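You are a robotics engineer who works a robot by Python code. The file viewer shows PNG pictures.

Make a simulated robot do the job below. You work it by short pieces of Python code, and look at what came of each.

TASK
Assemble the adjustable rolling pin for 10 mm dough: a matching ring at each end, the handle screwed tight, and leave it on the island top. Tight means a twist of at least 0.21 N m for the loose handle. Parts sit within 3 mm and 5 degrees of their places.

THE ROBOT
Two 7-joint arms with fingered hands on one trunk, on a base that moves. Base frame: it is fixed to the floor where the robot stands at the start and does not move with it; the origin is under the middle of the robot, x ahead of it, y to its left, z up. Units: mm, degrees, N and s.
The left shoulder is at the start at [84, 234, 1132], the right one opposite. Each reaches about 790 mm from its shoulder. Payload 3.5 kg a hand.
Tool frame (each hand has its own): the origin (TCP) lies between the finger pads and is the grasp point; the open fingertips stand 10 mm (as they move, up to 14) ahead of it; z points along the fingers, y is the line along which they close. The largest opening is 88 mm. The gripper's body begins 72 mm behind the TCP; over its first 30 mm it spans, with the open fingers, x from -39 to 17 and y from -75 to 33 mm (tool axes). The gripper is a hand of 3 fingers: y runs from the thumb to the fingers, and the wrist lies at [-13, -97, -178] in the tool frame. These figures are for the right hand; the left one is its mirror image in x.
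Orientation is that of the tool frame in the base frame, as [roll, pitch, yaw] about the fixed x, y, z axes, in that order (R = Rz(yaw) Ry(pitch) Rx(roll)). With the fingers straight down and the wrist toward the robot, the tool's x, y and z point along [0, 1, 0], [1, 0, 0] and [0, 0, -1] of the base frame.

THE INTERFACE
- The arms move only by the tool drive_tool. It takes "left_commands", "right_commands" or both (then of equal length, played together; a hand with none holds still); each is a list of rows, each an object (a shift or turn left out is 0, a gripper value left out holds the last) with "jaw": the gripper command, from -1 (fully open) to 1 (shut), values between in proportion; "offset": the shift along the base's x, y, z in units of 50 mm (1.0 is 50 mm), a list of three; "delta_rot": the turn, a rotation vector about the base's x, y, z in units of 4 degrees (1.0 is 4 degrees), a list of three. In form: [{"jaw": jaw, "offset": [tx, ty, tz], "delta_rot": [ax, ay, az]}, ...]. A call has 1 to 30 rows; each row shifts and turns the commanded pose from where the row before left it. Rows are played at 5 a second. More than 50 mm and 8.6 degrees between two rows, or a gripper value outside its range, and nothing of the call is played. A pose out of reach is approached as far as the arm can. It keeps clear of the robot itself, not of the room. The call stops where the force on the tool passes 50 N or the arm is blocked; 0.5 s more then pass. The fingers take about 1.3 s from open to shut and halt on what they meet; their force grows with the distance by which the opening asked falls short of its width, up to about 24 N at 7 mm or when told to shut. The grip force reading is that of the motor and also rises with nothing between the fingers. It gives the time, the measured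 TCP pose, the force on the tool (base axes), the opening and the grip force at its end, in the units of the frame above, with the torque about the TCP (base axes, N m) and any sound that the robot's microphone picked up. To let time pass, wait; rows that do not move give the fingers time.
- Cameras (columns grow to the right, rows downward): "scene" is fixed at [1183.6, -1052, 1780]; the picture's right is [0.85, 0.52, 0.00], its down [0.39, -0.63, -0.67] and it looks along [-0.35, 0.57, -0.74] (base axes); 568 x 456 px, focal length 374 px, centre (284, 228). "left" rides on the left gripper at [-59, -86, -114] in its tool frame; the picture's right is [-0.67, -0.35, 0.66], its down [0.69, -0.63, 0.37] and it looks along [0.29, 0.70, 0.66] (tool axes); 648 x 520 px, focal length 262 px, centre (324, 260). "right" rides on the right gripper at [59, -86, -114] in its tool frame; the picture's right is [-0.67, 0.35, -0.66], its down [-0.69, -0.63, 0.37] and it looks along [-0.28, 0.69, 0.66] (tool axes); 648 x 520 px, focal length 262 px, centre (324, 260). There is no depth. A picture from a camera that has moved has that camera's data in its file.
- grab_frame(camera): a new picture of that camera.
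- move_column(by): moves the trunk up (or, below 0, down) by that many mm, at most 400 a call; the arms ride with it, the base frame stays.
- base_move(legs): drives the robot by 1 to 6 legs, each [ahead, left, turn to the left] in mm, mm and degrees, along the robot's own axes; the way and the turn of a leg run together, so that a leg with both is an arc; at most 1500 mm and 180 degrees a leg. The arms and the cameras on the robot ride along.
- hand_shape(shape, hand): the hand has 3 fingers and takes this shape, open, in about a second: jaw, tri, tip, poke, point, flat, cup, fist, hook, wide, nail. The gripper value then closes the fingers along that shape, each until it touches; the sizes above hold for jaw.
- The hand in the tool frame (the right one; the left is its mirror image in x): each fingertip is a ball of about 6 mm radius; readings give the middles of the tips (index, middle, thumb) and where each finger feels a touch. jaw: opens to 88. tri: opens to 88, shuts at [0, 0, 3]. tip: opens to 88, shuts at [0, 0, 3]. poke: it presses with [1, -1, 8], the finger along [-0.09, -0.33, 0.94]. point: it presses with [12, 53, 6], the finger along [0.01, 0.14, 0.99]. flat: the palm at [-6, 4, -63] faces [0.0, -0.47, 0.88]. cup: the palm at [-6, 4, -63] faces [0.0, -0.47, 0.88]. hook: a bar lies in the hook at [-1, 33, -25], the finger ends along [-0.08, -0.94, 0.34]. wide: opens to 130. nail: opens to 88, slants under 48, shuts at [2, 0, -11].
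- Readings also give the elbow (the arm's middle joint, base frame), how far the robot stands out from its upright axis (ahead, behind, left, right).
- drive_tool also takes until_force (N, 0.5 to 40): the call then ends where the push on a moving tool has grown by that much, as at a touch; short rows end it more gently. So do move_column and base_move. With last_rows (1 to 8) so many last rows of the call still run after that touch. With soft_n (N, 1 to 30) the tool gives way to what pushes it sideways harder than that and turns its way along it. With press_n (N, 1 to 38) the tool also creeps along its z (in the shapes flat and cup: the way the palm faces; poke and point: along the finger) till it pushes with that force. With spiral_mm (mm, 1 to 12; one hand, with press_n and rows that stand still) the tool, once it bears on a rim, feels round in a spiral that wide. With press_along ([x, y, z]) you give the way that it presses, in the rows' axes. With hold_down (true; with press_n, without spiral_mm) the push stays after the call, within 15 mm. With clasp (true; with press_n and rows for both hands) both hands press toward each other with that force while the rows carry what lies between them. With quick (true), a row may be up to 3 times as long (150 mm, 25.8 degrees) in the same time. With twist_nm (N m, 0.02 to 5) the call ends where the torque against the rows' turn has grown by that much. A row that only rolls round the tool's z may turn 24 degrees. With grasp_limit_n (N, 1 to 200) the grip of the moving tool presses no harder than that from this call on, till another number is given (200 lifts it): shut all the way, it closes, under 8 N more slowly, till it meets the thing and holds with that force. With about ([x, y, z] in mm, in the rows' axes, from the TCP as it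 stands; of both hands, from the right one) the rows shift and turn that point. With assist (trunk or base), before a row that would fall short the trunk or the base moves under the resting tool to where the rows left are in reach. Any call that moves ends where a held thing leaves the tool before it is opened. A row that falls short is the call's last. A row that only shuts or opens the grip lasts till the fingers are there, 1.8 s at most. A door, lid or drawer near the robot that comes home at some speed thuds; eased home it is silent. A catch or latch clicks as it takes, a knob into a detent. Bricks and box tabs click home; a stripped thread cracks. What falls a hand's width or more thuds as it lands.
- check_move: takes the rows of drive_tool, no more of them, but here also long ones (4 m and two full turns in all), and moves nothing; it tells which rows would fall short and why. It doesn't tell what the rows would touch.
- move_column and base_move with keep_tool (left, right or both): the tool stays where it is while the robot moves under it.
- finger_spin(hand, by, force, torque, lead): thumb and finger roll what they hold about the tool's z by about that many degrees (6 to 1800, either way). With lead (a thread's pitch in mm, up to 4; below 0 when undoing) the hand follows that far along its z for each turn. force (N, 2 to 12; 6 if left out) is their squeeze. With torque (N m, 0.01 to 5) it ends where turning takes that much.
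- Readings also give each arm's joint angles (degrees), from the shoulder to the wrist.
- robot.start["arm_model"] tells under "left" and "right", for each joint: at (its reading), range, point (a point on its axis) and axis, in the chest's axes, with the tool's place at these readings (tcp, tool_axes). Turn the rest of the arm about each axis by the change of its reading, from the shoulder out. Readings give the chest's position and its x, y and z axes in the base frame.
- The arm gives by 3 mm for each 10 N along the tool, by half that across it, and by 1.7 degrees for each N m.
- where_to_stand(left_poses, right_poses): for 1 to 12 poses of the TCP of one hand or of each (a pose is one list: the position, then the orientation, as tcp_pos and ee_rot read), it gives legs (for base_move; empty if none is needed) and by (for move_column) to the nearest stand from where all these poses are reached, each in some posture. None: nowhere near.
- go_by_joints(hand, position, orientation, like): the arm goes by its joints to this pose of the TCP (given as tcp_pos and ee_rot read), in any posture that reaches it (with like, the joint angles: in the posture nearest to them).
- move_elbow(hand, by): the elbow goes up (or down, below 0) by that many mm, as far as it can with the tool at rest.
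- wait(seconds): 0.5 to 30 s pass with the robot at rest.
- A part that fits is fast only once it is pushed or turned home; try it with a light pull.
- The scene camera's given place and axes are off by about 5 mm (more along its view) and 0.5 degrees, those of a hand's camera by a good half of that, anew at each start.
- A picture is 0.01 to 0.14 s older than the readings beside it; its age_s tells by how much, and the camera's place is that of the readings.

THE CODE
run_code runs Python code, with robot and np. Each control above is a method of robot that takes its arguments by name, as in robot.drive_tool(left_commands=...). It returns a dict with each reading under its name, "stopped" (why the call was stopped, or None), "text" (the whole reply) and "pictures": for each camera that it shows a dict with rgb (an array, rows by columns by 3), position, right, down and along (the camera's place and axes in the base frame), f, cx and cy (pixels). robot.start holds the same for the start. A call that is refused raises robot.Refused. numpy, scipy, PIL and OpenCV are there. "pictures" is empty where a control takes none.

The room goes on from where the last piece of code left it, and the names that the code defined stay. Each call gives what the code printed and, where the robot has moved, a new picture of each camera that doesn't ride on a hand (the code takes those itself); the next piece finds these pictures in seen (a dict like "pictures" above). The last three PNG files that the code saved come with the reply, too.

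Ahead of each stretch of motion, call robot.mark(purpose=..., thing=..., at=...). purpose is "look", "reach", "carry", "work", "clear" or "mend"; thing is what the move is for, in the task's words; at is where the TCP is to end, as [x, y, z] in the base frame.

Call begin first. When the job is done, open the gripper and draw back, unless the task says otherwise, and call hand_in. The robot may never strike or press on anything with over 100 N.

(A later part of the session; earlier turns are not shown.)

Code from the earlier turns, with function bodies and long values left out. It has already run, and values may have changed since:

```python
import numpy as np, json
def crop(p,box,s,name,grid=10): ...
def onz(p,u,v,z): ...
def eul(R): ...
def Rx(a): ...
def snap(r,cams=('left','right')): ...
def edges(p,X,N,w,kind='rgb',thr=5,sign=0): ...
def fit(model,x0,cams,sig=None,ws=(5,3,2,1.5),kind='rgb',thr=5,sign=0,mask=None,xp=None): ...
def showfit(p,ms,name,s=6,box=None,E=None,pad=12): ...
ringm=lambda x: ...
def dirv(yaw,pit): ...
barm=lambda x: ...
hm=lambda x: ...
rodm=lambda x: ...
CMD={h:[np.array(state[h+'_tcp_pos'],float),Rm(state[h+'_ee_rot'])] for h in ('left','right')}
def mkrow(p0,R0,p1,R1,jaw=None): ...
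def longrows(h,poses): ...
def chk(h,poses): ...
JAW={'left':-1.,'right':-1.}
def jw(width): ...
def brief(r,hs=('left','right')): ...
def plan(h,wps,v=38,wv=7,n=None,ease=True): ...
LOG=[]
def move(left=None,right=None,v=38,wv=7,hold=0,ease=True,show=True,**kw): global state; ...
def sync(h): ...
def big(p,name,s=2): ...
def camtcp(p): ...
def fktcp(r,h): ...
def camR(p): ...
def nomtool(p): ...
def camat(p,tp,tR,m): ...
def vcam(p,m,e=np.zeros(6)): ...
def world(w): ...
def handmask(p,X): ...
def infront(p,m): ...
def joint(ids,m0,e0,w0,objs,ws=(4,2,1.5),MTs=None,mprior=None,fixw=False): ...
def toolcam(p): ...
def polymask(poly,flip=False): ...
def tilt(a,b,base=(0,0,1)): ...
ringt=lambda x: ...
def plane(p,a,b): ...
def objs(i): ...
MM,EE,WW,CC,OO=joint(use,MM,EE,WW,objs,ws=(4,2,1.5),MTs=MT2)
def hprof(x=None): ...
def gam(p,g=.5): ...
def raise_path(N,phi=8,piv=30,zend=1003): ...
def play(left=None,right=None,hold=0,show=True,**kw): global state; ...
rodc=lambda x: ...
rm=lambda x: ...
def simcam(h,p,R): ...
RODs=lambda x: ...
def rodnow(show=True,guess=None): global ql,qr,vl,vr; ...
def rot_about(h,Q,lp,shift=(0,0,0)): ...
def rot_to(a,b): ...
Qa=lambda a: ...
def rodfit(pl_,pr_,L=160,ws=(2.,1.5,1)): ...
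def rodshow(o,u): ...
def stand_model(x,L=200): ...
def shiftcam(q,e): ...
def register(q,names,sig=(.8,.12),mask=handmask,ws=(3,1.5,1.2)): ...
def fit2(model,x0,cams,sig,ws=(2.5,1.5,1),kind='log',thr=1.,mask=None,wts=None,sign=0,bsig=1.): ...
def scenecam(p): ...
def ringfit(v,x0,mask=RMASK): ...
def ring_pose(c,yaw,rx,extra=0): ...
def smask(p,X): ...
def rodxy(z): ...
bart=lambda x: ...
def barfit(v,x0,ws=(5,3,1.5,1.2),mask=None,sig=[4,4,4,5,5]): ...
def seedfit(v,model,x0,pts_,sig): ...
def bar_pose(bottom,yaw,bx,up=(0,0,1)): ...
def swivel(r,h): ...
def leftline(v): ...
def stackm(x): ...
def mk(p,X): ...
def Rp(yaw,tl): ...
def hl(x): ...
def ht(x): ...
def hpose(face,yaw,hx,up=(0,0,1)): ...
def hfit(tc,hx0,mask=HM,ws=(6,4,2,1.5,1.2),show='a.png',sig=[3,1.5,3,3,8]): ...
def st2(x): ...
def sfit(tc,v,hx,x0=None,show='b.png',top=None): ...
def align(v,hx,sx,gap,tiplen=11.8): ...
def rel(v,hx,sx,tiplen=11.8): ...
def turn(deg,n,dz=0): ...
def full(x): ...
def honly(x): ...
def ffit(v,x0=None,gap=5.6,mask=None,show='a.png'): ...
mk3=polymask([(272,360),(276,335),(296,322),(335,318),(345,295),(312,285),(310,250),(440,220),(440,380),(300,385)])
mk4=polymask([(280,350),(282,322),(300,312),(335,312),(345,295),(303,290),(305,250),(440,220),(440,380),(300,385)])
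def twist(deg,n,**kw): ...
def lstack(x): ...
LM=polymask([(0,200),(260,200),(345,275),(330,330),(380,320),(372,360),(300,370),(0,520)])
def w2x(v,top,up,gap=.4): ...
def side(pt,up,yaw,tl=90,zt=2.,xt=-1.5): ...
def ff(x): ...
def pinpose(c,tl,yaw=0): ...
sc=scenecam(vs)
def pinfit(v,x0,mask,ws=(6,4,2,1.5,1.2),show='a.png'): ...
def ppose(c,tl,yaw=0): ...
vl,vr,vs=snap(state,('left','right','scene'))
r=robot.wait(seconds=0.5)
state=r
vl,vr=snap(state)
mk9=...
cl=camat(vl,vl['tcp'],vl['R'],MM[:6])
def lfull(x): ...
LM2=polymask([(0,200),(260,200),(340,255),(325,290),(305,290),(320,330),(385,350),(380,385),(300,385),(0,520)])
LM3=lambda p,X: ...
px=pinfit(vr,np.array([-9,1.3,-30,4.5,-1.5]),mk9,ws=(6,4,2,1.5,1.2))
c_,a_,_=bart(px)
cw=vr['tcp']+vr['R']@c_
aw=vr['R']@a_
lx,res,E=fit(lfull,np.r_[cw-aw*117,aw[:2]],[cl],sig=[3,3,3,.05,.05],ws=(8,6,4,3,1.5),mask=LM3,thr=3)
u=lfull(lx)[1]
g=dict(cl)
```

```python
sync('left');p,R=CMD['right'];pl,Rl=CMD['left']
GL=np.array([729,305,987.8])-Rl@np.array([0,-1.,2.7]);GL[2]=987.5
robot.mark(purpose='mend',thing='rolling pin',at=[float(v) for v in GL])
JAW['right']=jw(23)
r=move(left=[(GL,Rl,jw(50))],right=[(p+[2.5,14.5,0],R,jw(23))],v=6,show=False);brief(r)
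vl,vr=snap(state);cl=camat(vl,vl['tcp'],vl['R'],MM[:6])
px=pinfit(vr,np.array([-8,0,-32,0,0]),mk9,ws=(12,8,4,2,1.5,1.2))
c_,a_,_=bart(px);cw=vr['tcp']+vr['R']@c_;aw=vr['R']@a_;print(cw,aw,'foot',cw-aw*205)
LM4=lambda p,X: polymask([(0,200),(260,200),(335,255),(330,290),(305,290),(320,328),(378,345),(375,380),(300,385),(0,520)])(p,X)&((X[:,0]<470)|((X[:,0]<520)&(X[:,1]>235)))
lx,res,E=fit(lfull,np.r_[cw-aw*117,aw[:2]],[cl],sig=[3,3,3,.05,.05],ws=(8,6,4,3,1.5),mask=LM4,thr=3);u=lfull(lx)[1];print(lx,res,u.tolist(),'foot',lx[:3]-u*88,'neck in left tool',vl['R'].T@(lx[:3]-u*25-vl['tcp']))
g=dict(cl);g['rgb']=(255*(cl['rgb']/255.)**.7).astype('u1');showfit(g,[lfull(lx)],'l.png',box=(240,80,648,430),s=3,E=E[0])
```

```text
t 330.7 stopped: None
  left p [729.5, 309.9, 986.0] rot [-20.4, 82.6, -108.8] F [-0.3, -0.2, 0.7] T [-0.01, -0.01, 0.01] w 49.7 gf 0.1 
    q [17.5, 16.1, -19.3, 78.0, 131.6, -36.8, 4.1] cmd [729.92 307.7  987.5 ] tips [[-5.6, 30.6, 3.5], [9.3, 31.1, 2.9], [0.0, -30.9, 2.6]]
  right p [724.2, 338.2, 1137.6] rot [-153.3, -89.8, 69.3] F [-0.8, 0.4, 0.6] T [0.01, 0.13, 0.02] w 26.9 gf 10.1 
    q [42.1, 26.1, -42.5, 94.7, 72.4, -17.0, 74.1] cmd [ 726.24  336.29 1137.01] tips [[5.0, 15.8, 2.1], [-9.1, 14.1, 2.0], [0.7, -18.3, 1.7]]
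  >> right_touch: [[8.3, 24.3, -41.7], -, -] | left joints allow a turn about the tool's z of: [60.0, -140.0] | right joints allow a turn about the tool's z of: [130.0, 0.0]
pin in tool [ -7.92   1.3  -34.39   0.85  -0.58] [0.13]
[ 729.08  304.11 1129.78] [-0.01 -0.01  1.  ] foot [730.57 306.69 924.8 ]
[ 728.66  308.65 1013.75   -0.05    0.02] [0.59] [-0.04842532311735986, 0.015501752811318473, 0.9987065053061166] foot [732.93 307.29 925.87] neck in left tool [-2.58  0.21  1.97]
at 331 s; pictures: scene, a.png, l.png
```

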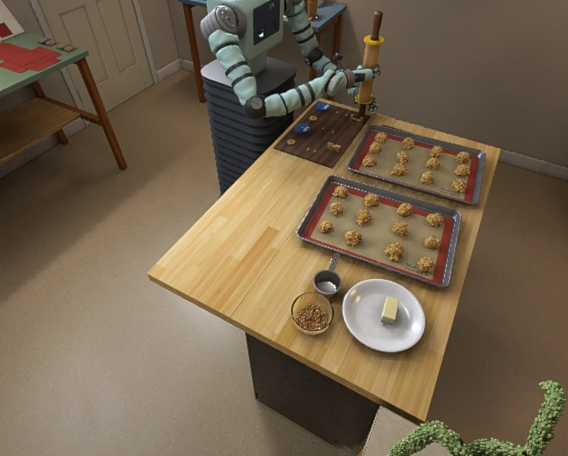

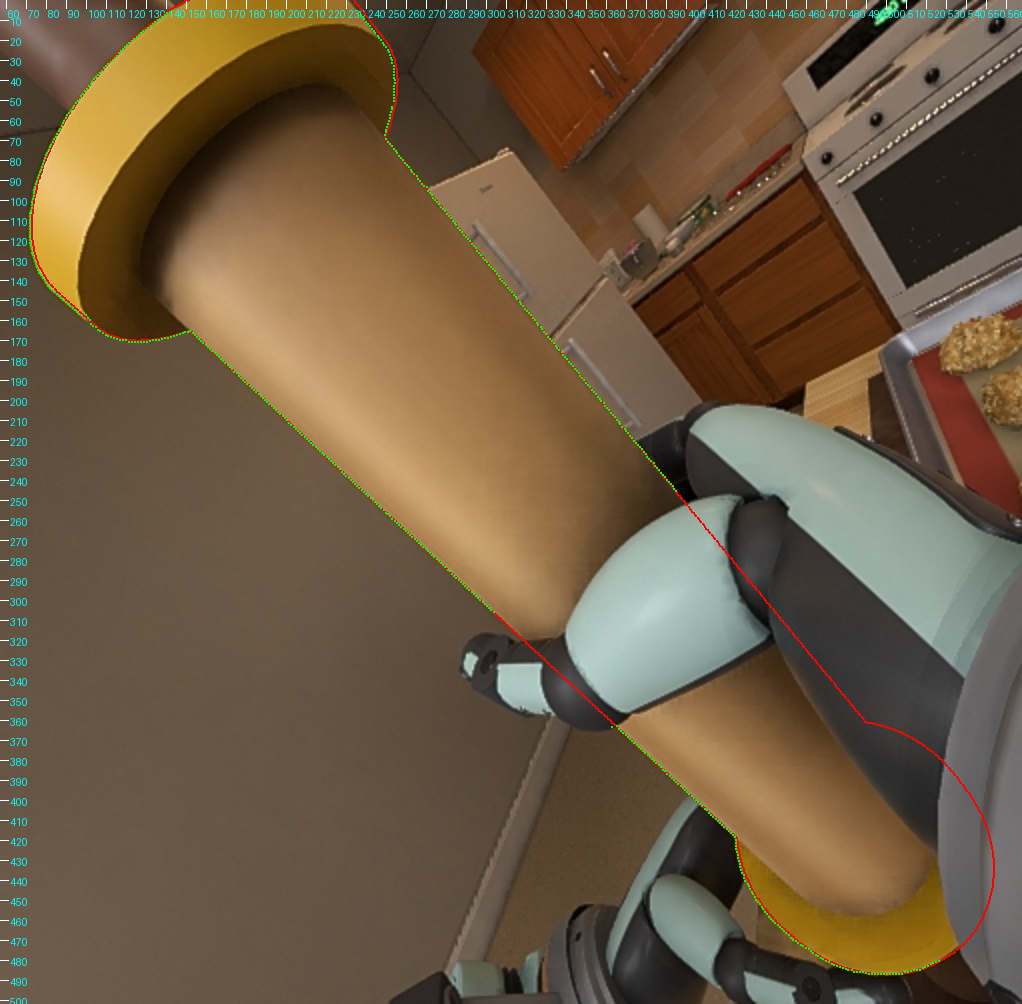

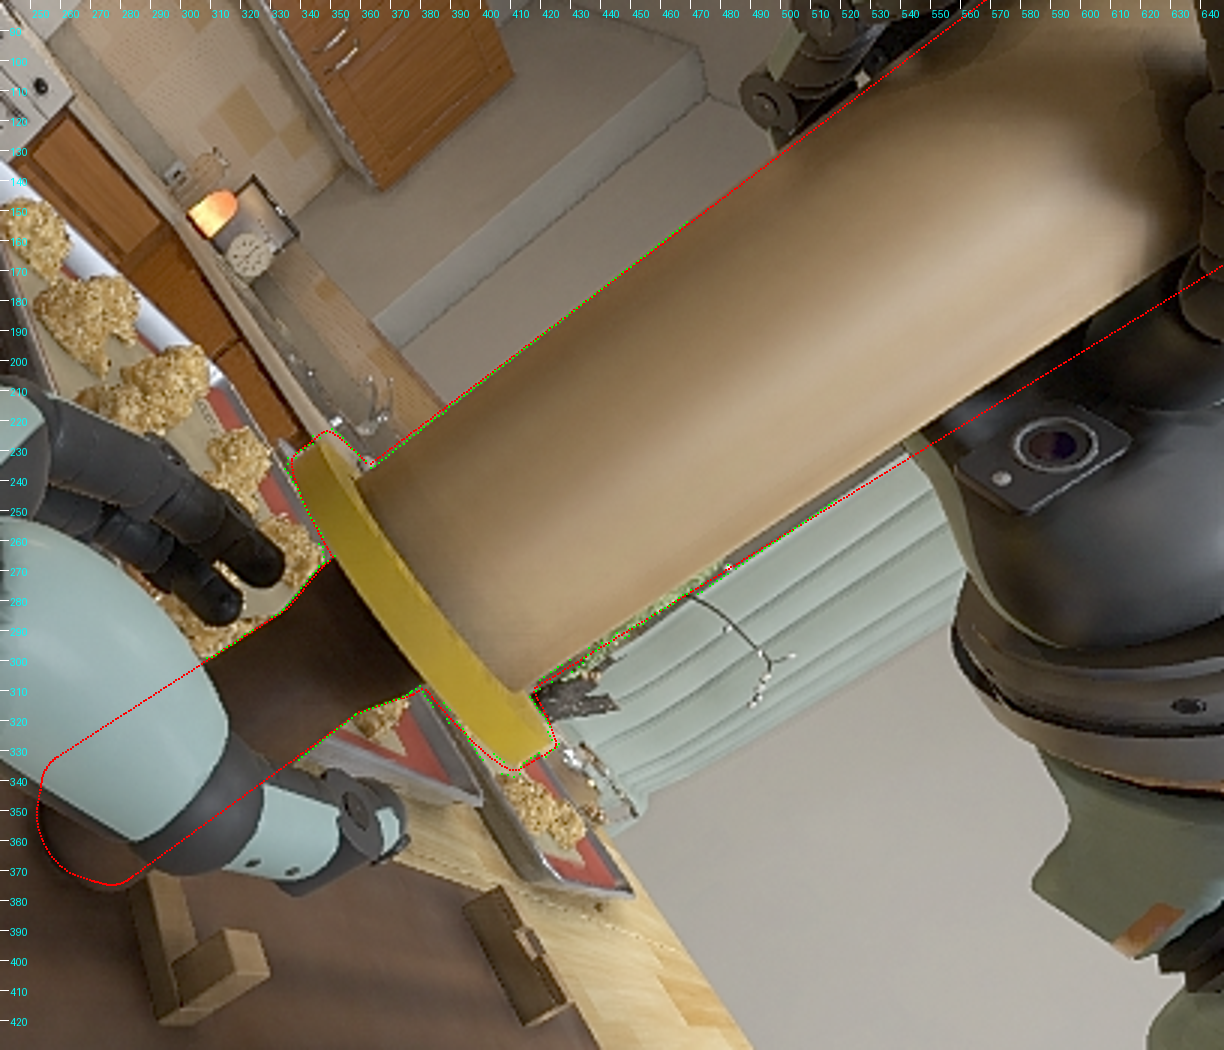

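```python
lx,res,E=fit(lfull,np.r_[731.3,305,1012.8,-.007,-.01],[cl],sig=[3,3,3,.03,.03],ws=(3,2,1.5),mask=LM4,thr=3);u=lfull(lx)[1];nk=vl['R'].T@(lx[:3]-u*25-vl['tcp']);print(lx,res,u.tolist(),'foot',lx[:3]-u*88,'neck in left tool',nk)
showfit(g,[lfull(lx)],'l.png',box=(240,80,648,430),s=3,E=E[0])
```

```text
[ 731.16  305.16 1012.39   -0.01   -0.  ] [0.2] [-0.010308794391851566, -0.003168311432650515, 0.9999418435893421] foot [732.06 305.43 924.4 ] neck in left tool [-0.89  1.73  4.85]
at 331 s; pictures: l.png
```

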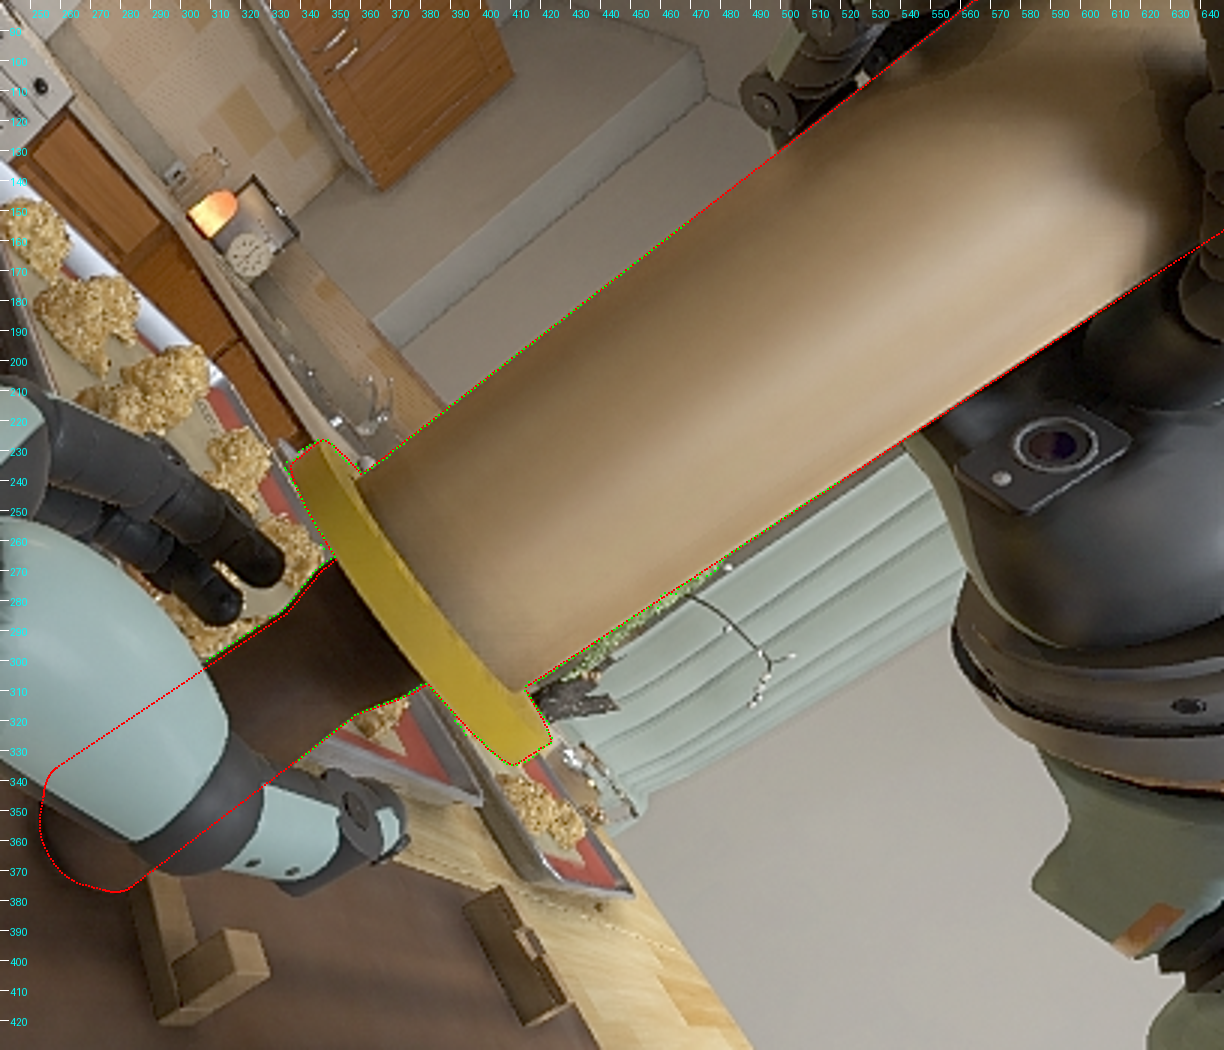

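```python
pl,Rl=CMD['left'];tg=pl+Rl@np.array([0,2.2,2.5])
robot.mark(purpose='mend',thing='rolling pin',at=[float(v) for v in tg])
r=robot.drive_tool(left_commands=[mkrow(pl,Rl,tg,Rl,jw(42)),{'jaw':jw(38)},{'jaw':1}],grasp_limit_n=14);state=r;LOG.append(r);JAW['left']=1;CMD['left']=[tg,Rl];brief(r)
vl,vr=snap(state);cl=camat(vl,vl['tcp'],vl['R'],MM[:6])
LM5=lambda p,X: LM(p,X)&((X[:,0]<470)|((X[:,0]<520)&(X[:,1]>235)))
lx,res,E=fit(lstack,lx,[cl],sig=[3,3,3,.03,.03],ws=(4,3,2,1.5),mask=LM5,thr=3);u=lfull(lx)[1];nk=vl['R'].T@(lx[:3]-u*25-vl['tcp']);print(lx,res,u.tolist(),'foot',lx[:3]-u*88,'neck in left tool',nk)
g=dict(cl);g['rgb']=(255*(cl['rgb']/255.)**.7).astype('u1');showfit(g,[lfull(lx)],'l.png',box=(240,80,648,430),s=3,E=E[0])
```

```text
t 333.7 stopped: None
  left p [733.1, 306.7, 986.8] rot [-20.4, 82.6, -108.8] F [2.1, 0.4, 0.2] T [-0.05, 0.02, -0.07] w 25.0 gf 13.6 
    q [18.2, 15.7, -19.3, 77.2, 131.6, -36.8, 4.0] cmd [732.19 305.28 987.7 ] tips [[-4.7, 16.1, 2.4], [9.1, 17.2, 2.8], [0.0, -20.9, 2.3]]
  right p [724.6, 338.0, 1137.5] rot [-146.0, -89.7, 62.0] F [-1.1, 0.3, 0.6] T [-0.04, 0.13, 0.01] w 26.4 gf 9.7 
    q [42.1, 26.1, -42.4, 94.7, 72.3, -17.2, 74.2] cmd [ 726.24  336.29 1137.01] tips [[5.2, 18.8, 2.7], [-9.1, 13.0, 1.2], [0.4, -18.7, 1.9]]
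  >> left_mean force: [0.71, -0.15, 0.17] | left_touch: [[-4.7, 11.8, 2.7], [9.4, 13.8, 2.2], [0.0, -16.9, 3.3]] | right_mean force: [-0.94, 0.19, 0.48] | right_touch: [[7.6, 25.2, -38.5], -, [0.6, -24.1, -33.8]] | left joints allow a turn about the tool's z of: [60.0, -130.0]
[ 731.    305.4  1013.46   -0.02    0.  ] [0.14] [-0.0183911964731516, 6.65617839904104e-05, 0.9998308654276556] foot [732.62 305.39 925.47] neck in left tool [-1.42 -1.74  1.44]
at 334 s; pictures: scene, l.png
```

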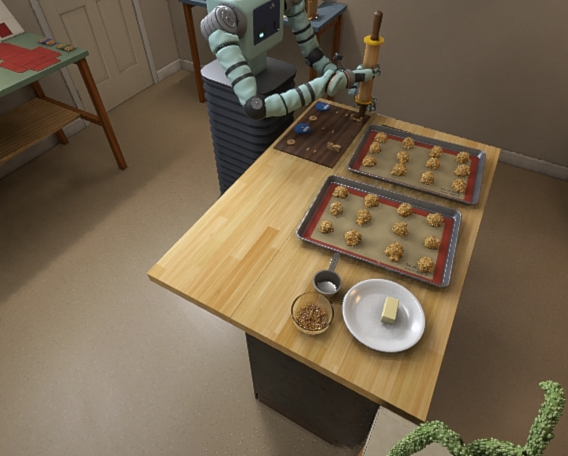

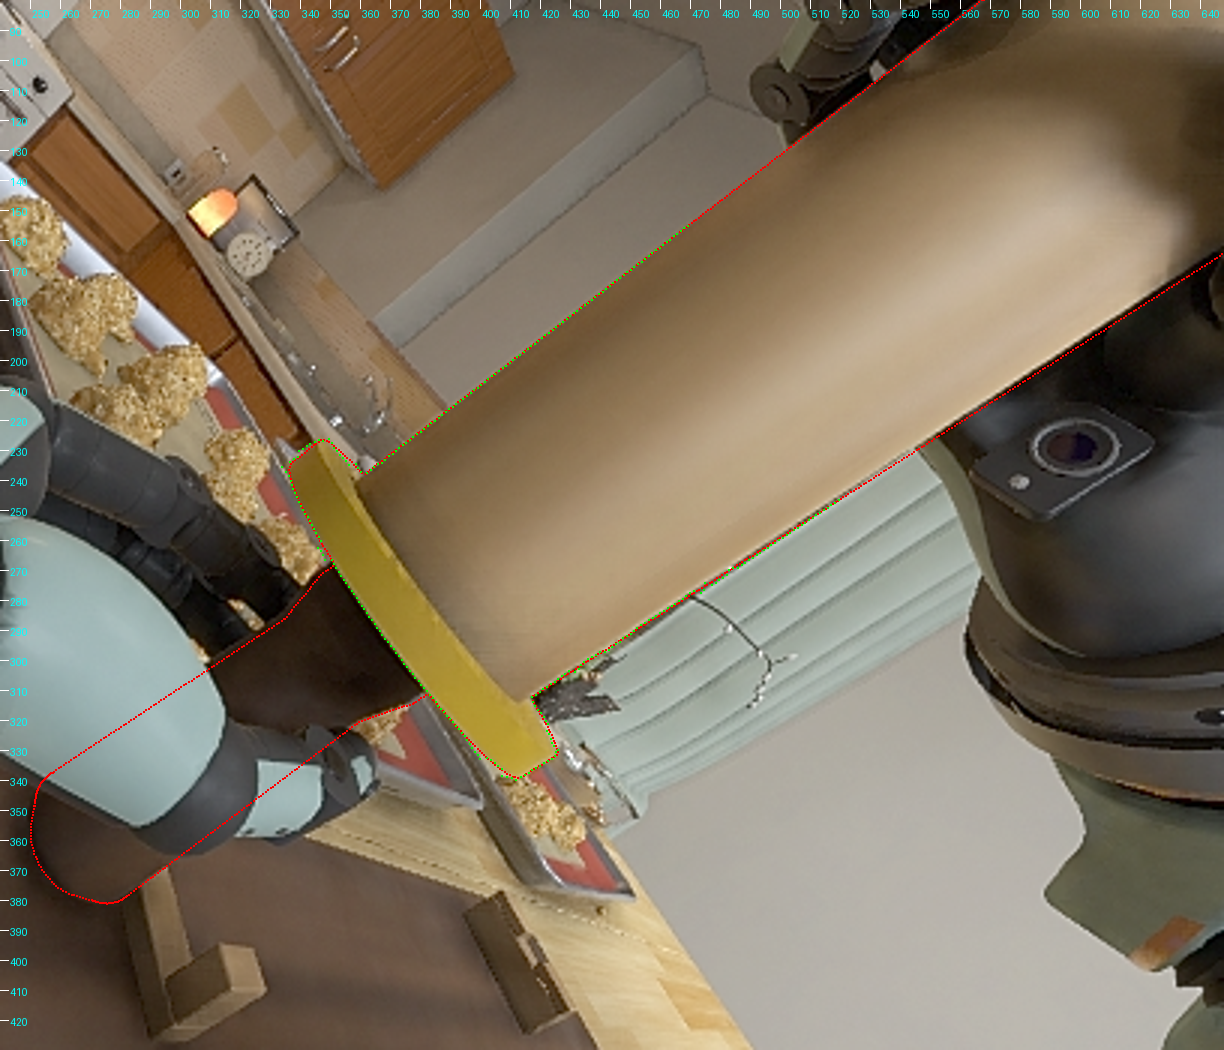

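```python
AXP=np.array([730.5,305,1247.5]);UPv=np.array([-.004,0,1.])
YD=8;TL=-30;SD=48
p,R=CMD['right'];zt=R[:,2]
GD=side(AXP+UPv*SD,UPv,YD,TL,zt=3.,xt=-1.8)
way=[(p-zt*45,R,jw(86)),(np.array([733,256,1165.]),Rp(7,88),jw(84)),(np.array([734,250,1262.]),Rp(8,76),jw(76)),(np.array([732,278,1325.]),Rp(10,45),jw(68)),side(AXP+UPv*78,UPv,10,8,zt=3.)+(jw(60),),GD+(jw(50),)]
for w in way: print(w[0],eul(w[1]),'butt in tool',w[1].T@(AXP+UPv*88-w[0]),'ring centre',w[1].T@(AXP-w[0]))
N0=np.array([731.5,305.4,988.]);N1=np.array([685,335,1040.])
def both(th,N,PL_,PR_):
    Q=Rx(th);return (N+Q@(PL_[0]-N0),Q@PL_[1]),(N+Q@(PR_[0]-N0),Q@PR_[1])
def tipseq(PL_,PR_,n=26):
    L=[];Rr=[]
    for k in range(1,n+1):
        s=k/n;e=lambda a,b:(lambda t:t*t*(3-2*t))(np.clip((s-a)/(b-a),0,1))
        N=N0+(N1-N0)*[e(.15,1),e(.15,1),e(0,.5)];l,r_=both(90*e(.08,1),N,PL_,PR_);L.append(l);Rr.append(r_)
    return L,Rr
L,Rr=tipseq(tuple(CMD['left']),GD,12)
c=robot.check_move(right_commands=longrows('right',[w[:2] for w in way]+Rr),left_commands=longrows('left',[tuple(CMD['left'])]*len(way)+L));print(c['text'])
print(L[-1][0],eul(L[-1][1]),Rr[-1][0],eul(Rr[-1][1]))
L2=(L[-1][0]+[0,0,-90],L[-1][1]);R2=(Rr[-1][0]+[0,0,-90],Rr[-1][1])
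c=robot.check_move(right_commands=longrows('right',[w[:2] for w in way]+Rr+[R2]),left_commands=longrows('left',[tuple(CMD['left'])]*len(way)+L+[L2]));print(c['text'])
for u,v in [(332,175),(297,233),(274,148),(333,168),(147,274)]: print(onz(sc,u,v,935 if u in(332,297) else 918))
```

```text
[ 730.94  291.54 1137.23] [-162.69  -89.71   78.69] butt in tool [198.34   0.32  12.5 ] ring centre [110.34   0.8   12.89]
[ 733.  256. 1165.] [-180.  -88.   97.] butt in tool [172.11   3.14  43.  ] ring centre [84.16  3.49 46.03]
[ 734.  250. 1262.] [-180.  -76.   98.] butt in tool [84.62  3.84 35.59] ring centre [-0.78  4.19 56.83]
[ 732.  278. 1325.] [-180.  -45.  100.] butt in tool [26.45  2.86 11.6 ] ring centre [-35.81   3.21  73.79]
[ 729.99  306.05 1328.68] [179.77  -7.96 100.03] butt in tool [-0.11  0.   -6.9 ] ring centre [-12.36   0.    80.24]
[ 729.88  308.03 1297.2 ] [179.74  30.03  97.87] butt in tool [-21.8    0.   -31.64] ring centre [22.2   0.   44.57]
every row is in reach
left fingertips at the last pose, as now bent (base frame): [[702.0, 331.0, 1037.0], [702.0, 345.0, 1035.0], [665.0, 334.0, 1036.0]]
right fingertips at the last pose, as now bent (base frame): [[700.0, 31.0, 1048.0], [697.0, 23.0, 1036.0], [664.0, 29.0, 1040.0]]
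[ 685.69  335.3  1039.88] [178.55   7.    92.4 ] [ 683.38   25.8  1042.63] [164.3  -59.05 103.32]
every row is in reach
left fingertips at the last pose, as now bent (base frame): [[702.0, 331.0, 947.0], [702.0, 345.0, 945.0], [665.0, 334.0, 946.0]]
right fingertips at the last pose, as now bent (base frame): [[700.0, 31.0, 958.0], [697.0, 23.0, 946.0], [664.0, 29.0, 950.0]]
[798.93 -99.73 935.  ]
[ 831.53 -397.9   935.  ]
[528.99 -55.   918.  ]
[776.46 -43.26 918.  ]
[ 546.33 -737.68  918.  ]
at 334 s; pictures: scene
```

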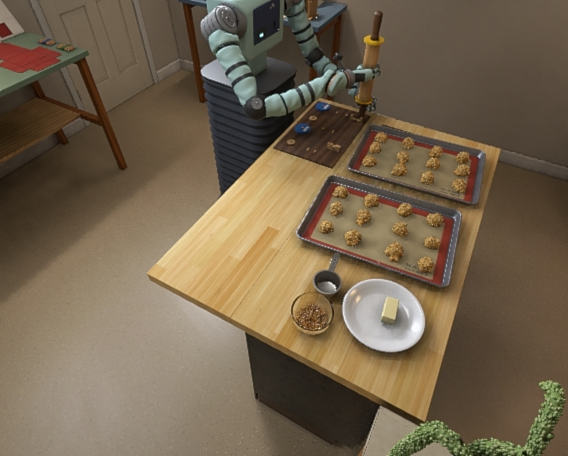

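```python
robot.mark(purpose='mend',thing='rolling pin',at=[float(v) for v in GD[0]])
r=robot.drive_tool(right_commands=[{'jaw':jw(84)}]);state=r;LOG.append(r);JAW['right']=jw(84);brief(r)
vl,vr=snap(state)
mk10=polymask([(255,405),(258,365),(335,320),(345,290),(320,270),(330,235),(410,195),(648,230),(648,520),(560,520),(526,480),(526,425),(445,325),(372,366),(345,378),(300,402)])
px=pinfit(vr,px,mk10,ws=(10,6,4,2,1.5,1.2))
c_,a_,_=bart(px);cw=vr['tcp']+vr['R']@c_;aw=vr['R']@a_;print(cw,aw,'top',cw+aw*117)
```

```text
t 335.3 stopped: None
  left p [732.9, 306.7, 986.9] rot [-20.4, 82.6, -108.8] F [0.6, 0.1, 1.0] T [-0.01, 0.02, -0.02] w 24.9 gf 14.2 
    q [18.1, 15.7, -19.3, 77.2, 131.6, -36.8, 4.0] cmd [732.19 305.28 987.7 ] tips [[-4.3, 15.8, 3.0], [9.1, 17.2, 2.8], [0.0, -20.9, 2.3]]
  right p [724.6, 337.9, 1137.6] rot [179.0, -89.7, 97.1] F [-0.7, 0.5, -0.2] T [0.0, -0.01, 0.03] w 81.1 gf 0.0 
    q [42.1, 26.2, -42.6, 94.7, 72.4, -16.9, 73.9] cmd [ 726.24  336.29 1137.01] tips [[5.2, 48.0, 3.0], [-9.2, 47.8, 4.1], [-0.1, -47.8, 2.5]]
  >> left_mean force: [1.09, 0.31, 0.52] | left_touch: [[-5.2, 12.1, 3.5], [9.6, 13.7, 1.8], [-0.2, -17.1, 3.2]] | right_mean force: [-0.11, 0.22, 0.21] | right joints allow a turn about the tool's z of: [130.0, 0.0]
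pin in tool [ -7.82  -0.15 -34.7    1.1   -0.86] [0.12]
[ 728.14  303.34 1129.96] [-0.01 -0.02  1.  ] top [ 726.56  301.53 1246.94]
at 335 s; pictures: scene, a.png
```

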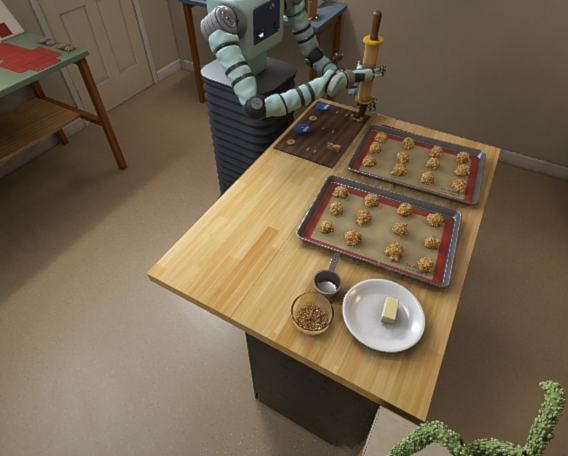

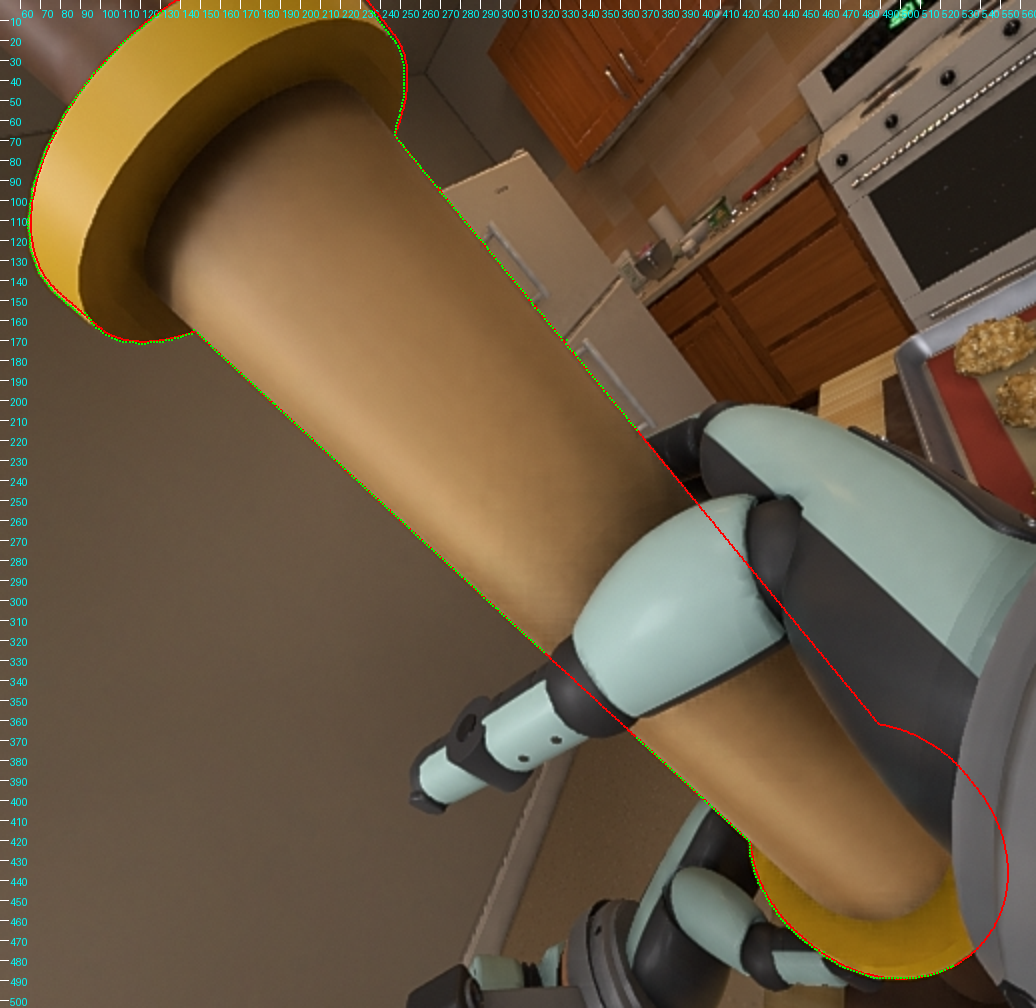

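```python
AXP=np.array([727.,301.5,1247.5]);UPv=np.array([-.013,-.015,1.]);UPv/=np.linalg.norm(UPv)
GD=side(AXP+UPv*SD,UPv,YD,TL,zt=3.,xt=-1.8)
way=[(p-zt*45,R,jw(86)),(np.array([732,252,1165.]),Rp(7,88),jw(84)),(np.array([732,246,1262.]),Rp(8,76),jw(78)),(np.array([729,273,1325.]),Rp(10,45),jw(70)),side(AXP+UPv*78,UPv,10,8,zt=3.)+(jw(64),),GD+(jw(54),)]
r=move(right=way,v=30,wv=7,show=False);brief(r)
vl,vr,vs=snap(state,('left','right','scene'));big(vr,'r.png')
fx=ffit(vr,w2x(vr,AXP,UPv),mask=mk3)
o,a,_=st2(fx);gp=o-a*SD;print('grip point in tool',gp)
```

```text
t 341.2 stopped: None
  left p [733.4, 307.0, 987.1] rot [-20.4, 82.6, -108.8] F [0.3, 0.4, 0.0] T [0.02, 0.02, 0.02] w 23.2 gf 14.0 
    q [18.1, 15.7, -19.4, 77.3, 131.5, -36.7, 4.0] cmd [732.19 305.28 987.7 ] tips [[-4.3, 15.8, 3.0], [9.9, 15.9, 3.2], [0.0, -20.9, 2.3]]
  right p [724.3, 305.1, 1297.2] rot [179.2, 29.4, 97.5] F [-0.3, 0.2, 0.5] T [0.03, -0.02, -0.02] w 54.6 gf 0.0 
    q [124.8, 19.3, -87.3, 69.9, 117.5, -115.3, 92.9] cmd [ 725.93  303.78 1297.23] tips [[4.7, 33.0, 4.2], [-8.8, 34.6, 3.5], [0.0, -33.6, 2.8]]
  >> left_touch: [[-4.7, 11.3, 3.7], [9.8, 12.2, 3.8], [-0.1, -16.9, 3.1]] | right joints allow a turn about the tool's z of: [20.0, -90.0]
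full [24.89  4.29 43.3   0.6  29.52  0.5 ] gap 0.50 butt in tool [-19.56   5.19 -35.2 ] world [ 728.92  305.99 1337.52] up [-0.002, -0.002, 1.0] res 0.67 0.19
grip point in tool [1.24 4.77 1.53]
at 341 s; pictures: scene, r.png, a.png
```

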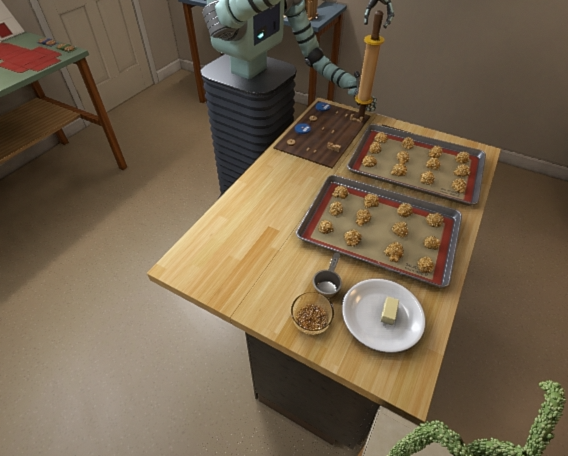

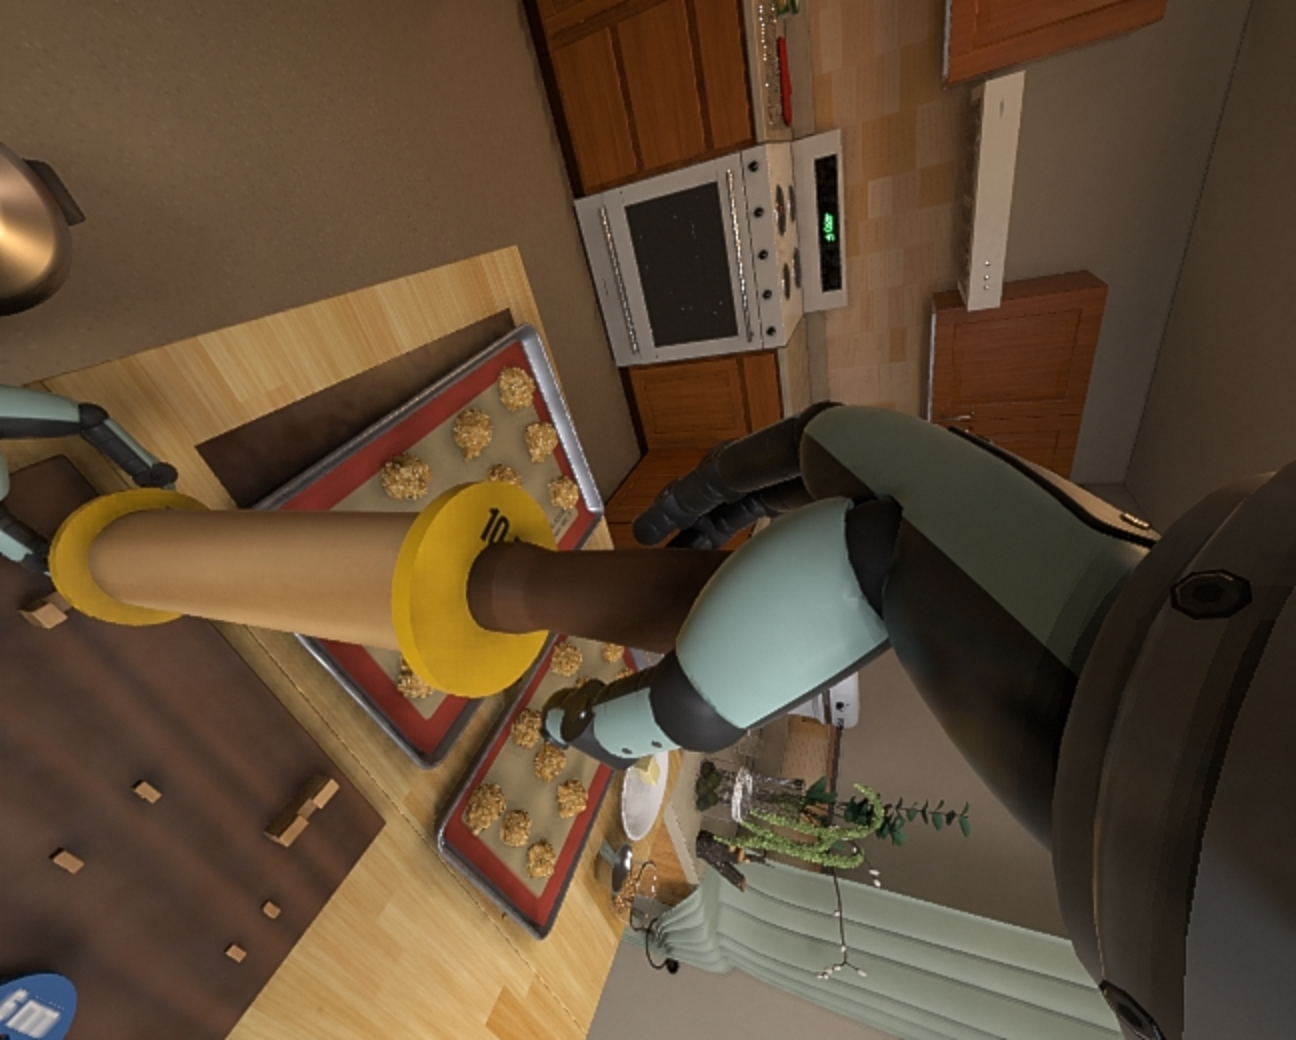

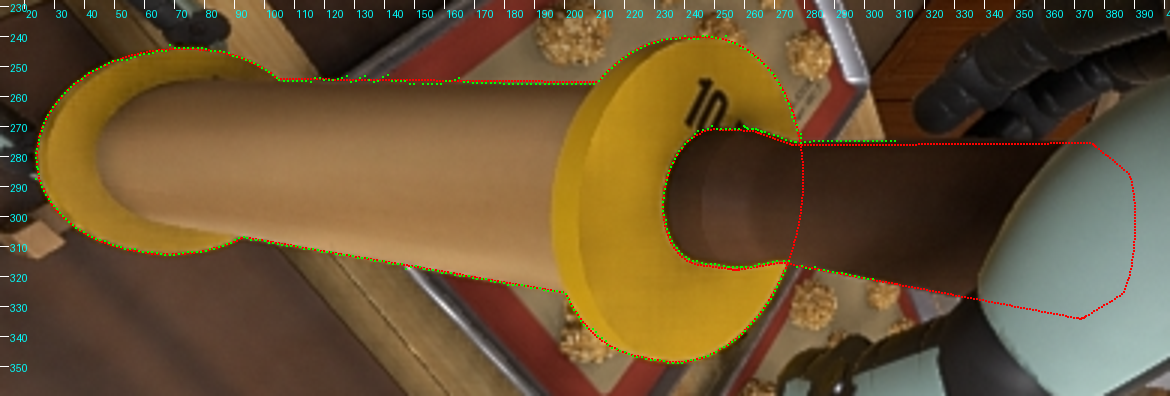

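```python
p,R=CMD['right'];ax3=o-a*(o[2]-3)/a[2];tg=p+R@(ax3-np.array([-1.3,-.5,3.]));print(ax3,tg)
robot.mark(purpose='reach',thing='rolling pin',at=[float(v) for v in tg])
mid=p*.45+tg*.55
r=robot.drive_tool(right_commands=[mkrow(p,R,mid,R,jw(50)),mkrow(mid,R,tg,R,jw(44)),{'jaw':jw(40)},{'jaw':1}],grasp_limit_n=14);state=r;LOG.append(r);JAW['right']=1;CMD['right']=[tg,R];brief(r)
vl,vr=snap(state);fx=ffit(vr,np.r_[fx[:3]-(ax3-np.array([-1.3,-.5,3.])),fx[3:]],mask=mk4)
o,a,_=st2(fx);print('axis at the fingertips',o-a*(o[2]-3)/a[2])
```

```text
[2.07 4.75 3.  ] [ 730.74  307.43 1295.66]
t 343.4 stopped: None
  left p [733.2, 307.0, 987.1] rot [-20.4, 82.6, -108.8] F [0.4, -0.8, 0.2] T [-0.01, -0.03, -0.01] w 23.5 gf 13.9 
    q [18.1, 15.7, -19.4, 77.3, 131.5, -36.7, 4.0] cmd [732.19 305.28 987.7 ] tips [[-4.3, 15.8, 3.0], [9.9, 15.9, 3.2], [0.0, -20.9, 2.3]]
  right p [730.1, 308.3, 1295.9] rot [179.3, 29.4, 97.6] F [0.2, -0.1, -0.3] T [0.0, -0.03, 0.01] w 25.9 gf 9.8 
    q [124.3, 18.2, -87.2, 67.9, 116.8, -114.9, 91.8] cmd [ 730.74  307.43 1295.66] tips [[4.4, 18.6, 3.9], [-9.5, 18.9, 3.1], [-0.2, -19.9, 2.0]]
  >> left_mean force: [0.12, 0.08, 0.05] | left_touch: [[-5.7, 12.0, 3.0], [10.4, 11.8, 3.0], [0.2, -16.3, 3.0]] | right_mean force: [0.18, 0.0, 0.28] | right_touch: [[2.9, 14.0, 3.9], [-7.7, 14.2, 3.4], [0.2, -15.2, 3.0]] | right joints allow a turn about the tool's z of: [20.0, -80.0]
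full [20.85 -1.11 43.25  0.52 29.61  0.48] gap 0.48 butt in tool [-23.71  -0.34 -35.14] world [ 729.79  304.82 1338.15] up [-0.002, -0.004, 1.0] res 0.69 0.15
axis at the fingertips [-2.03 -0.71  3.  ]
at 343 s; pictures: scene, a.png
```

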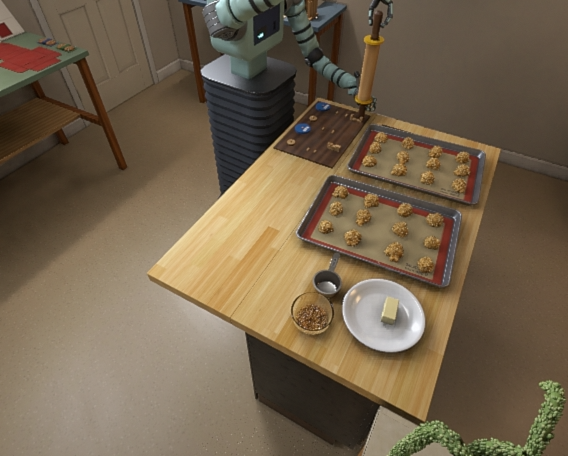

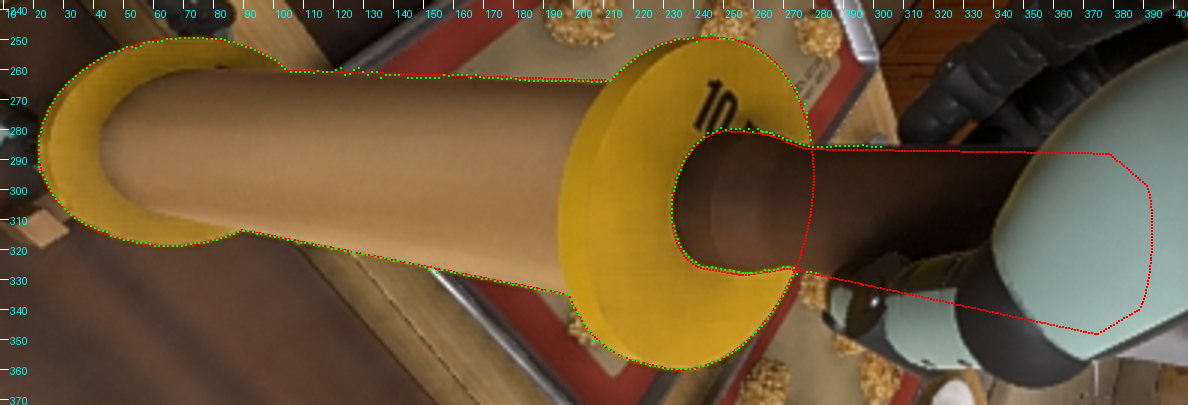

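```python
N0=np.array([731.5,304.5,988.])
robot.mark(purpose='carry',thing='rolling pin',at=[683,-455,953])
PL0,PR0=tuple(CMD['left']),tuple(CMD['right'])
ks=(.1,.35,.65,.9,1,1)
r=play(left=[(PL0[0]+[0,3*k,20*k],PL0[1]) for k in ks],right=[(PR0[0]+[0,3*k,20*k],PR0[1]) for k in ks],show=False);brief(r)
N0=N0+[0,3,20];PL0,PR0=tuple(CMD['left']),tuple(CMD['right'])
N1=np.array([685,325,1035.])
def tipseq(PL_,PR_,n=30):
    L=[];Rr=[]
    for k in range(1,n+1):
        s=k/n;e=lambda a,b:(lambda t:t*t*(3-2*t))(np.clip((s-a)/(b-a),0,1))
        N=N0+(N1-N0)*[e(0,1),e(0,1),e(0,.6)];l,r_=both(90*e(0,1),N,PL_,PR_);L.append(l);Rr.append(r_)
    return L,Rr
L,Rr=tipseq(PL0,PR0)
c=robot.check_move(left_commands=longrows('left',L),right_commands=longrows('right',Rr));print(c['text'])
vl,vr=snap(state);fx=ffit(vr,fx,mask=mk4);o,a,_=st2(fx);print('axis at the fingertips',o-a*(o[2]-3)/a[2])
```

```text
t 344.9 stopped: None
  left p [732.1, 309.4, 1007.0] rot [-21.8, 82.6, -110.3] F [0.3, 1.1, -1.7] T [0.0, 0.04, -0.01] w 23.5 gf 14.0 
    q [18.4, 18.7, -21.2, 81.9, 129.3, -33.2, 8.2] cmd [ 732.19  308.28 1007.7 ] tips [[-4.3, 15.8, 3.0], [9.9, 15.9, 3.2], [0.0, -20.9, 2.3]]
  right p [730.2, 310.4, 1314.3] rot [179.3, 29.4, 97.6] F [-0.1, 0.7, -3.1] T [0.01, 0.02, 0.04] w 22.5 gf 14.0 
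    q [125.8, 17.5, -86.2, 64.5, 118.2, -116.3, 89.7] cmd [ 730.74  310.43 1315.66] tips [[4.4, 17.1, 4.0], [-9.5, 18.9, 3.1], [0.3, -18.0, 2.3]]
  >> left_touch: [[-4.7, 12.0, 3.0], [9.4, 11.3, 2.7], [0.2, -16.7, 2.6]] | right_touch: [[4.4, 14.3, 4.4], [-7.3, 14.2, 3.5], [0.3, -14.2, 2.8]] | left joints allow a turn about the tool's z of: [60.0, -140.0] | right joints allow a turn about the tool's z of: [20.0, -80.0]
every row is in reach
left fingertips at the last pose, as now bent (base frame): [[701.0, 321.0, 1032.0], [701.0, 336.0, 1031.0], [665.0, 325.0, 1032.0]]
right fingertips at the last pose, as now bent (base frame): [[700.0, 23.0, 1043.0], [703.0, 16.0, 1032.0], [666.0, 20.0, 1035.0]]
full [21.   -0.44 43.98  0.95 29.68  0.5 ] gap 0.50 butt in tool [-23.66   0.98 -34.38] world [ 731.25  306.77 1355.87] up [0.006, -0.004, 1.0] res 0.71 0.18
axis at the fingertips [-2.36  0.3   3.  ]
at 345 s; pictures: scene, a.png
```

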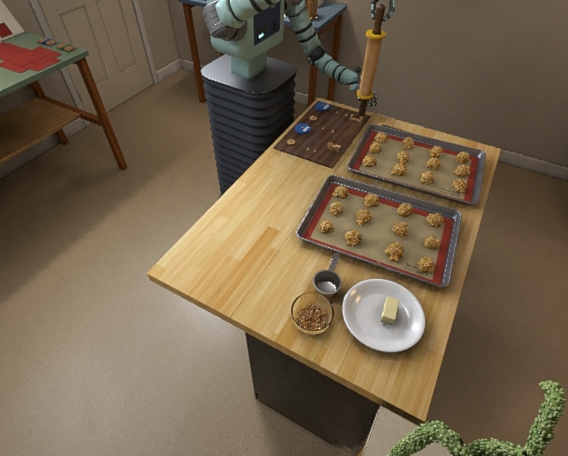

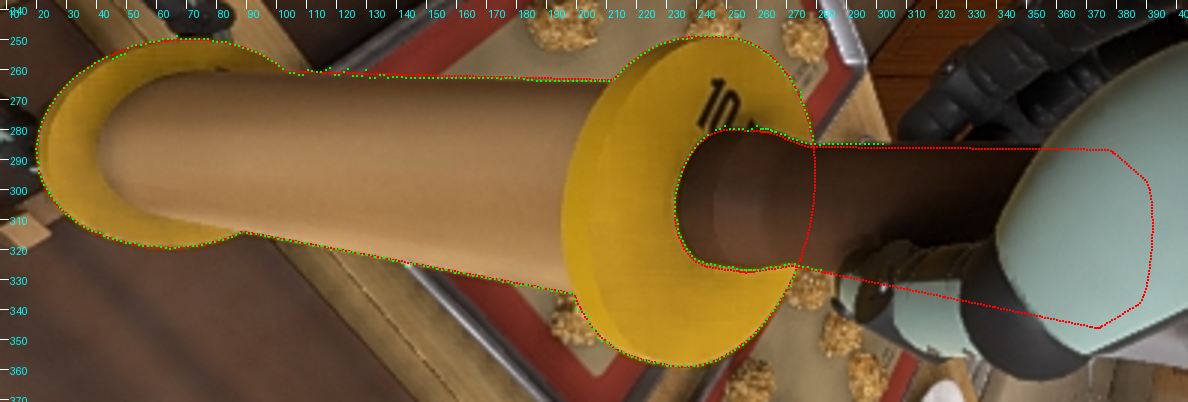

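```python
r=play(left=L,right=Rr,show=False);brief(r)
vl,vr,vs=snap(state,('left','right','scene'));big(vs,'s.png');big(vl,'l.png')
fx=ffit(vr,fx,mask=mk4);o,a,_=st2(fx);print('axis at the fingertips',o-a*(o[2]-3)/a[2])
```

```text
t 352.3 stopped: None
  left p [686.4, 325.1, 1034.8] rot [178.9, 7.0, 92.3] F [-0.6, 1.9, -4.1] T [0.04, 0.02, 0.06] w 22.4 gf 13.9 
    q [51.3, 35.5, -49.7, 115.6, 65.5, -112.7, 111.7] cmd [ 685.69  325.3  1035.78] tips [[-4.3, 15.8, 3.0], [9.5, 16.7, 3.9], [0.0, -20.9, 2.3]]
  right p [683.6, 17.8, 1037.9] rot [164.2, -59.6, 102.7] F [0.0, -1.2, -2.3] T [-0.02, 0.01, -0.02] w 21.7 gf 14.1 
    q [15.3, 69.6, -30.2, 104.9, 135.6, -21.2, 2.3] cmd [ 684.24   17.34 1037.93] tips [[5.0, 16.2, 2.9], [-8.5, 18.1, 3.2], [-0.2, -17.5, 2.8]]
  >> left_touch: [[-4.2, 11.9, 3.0], [8.3, 12.4, 3.7], [-0.6, -17.1, 3.4]] | right_touch: [[2.2, 13.4, 4.2], [-8.7, 14.2, 3.0], [-1.4, -14.4, 3.1]] | left joints allow a turn about the tool's z of: [310.0, -30.0] | right joints allow a turn about the tool's z of: [10.0, -80.0]
full [19.49 -1.07 44.91  1.1  29.41  0.38] gap 0.38 butt in tool [-24.73   0.59 -33.54] world [ 684.15  -23.59 1032.98] up [0.0, -1.0, 0.003] res 0.56 0.15
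axis at the fingertips [-4.13 -0.18  3.  ]
at 352 s; pictures: scene, s.png, l.png, a.png
```

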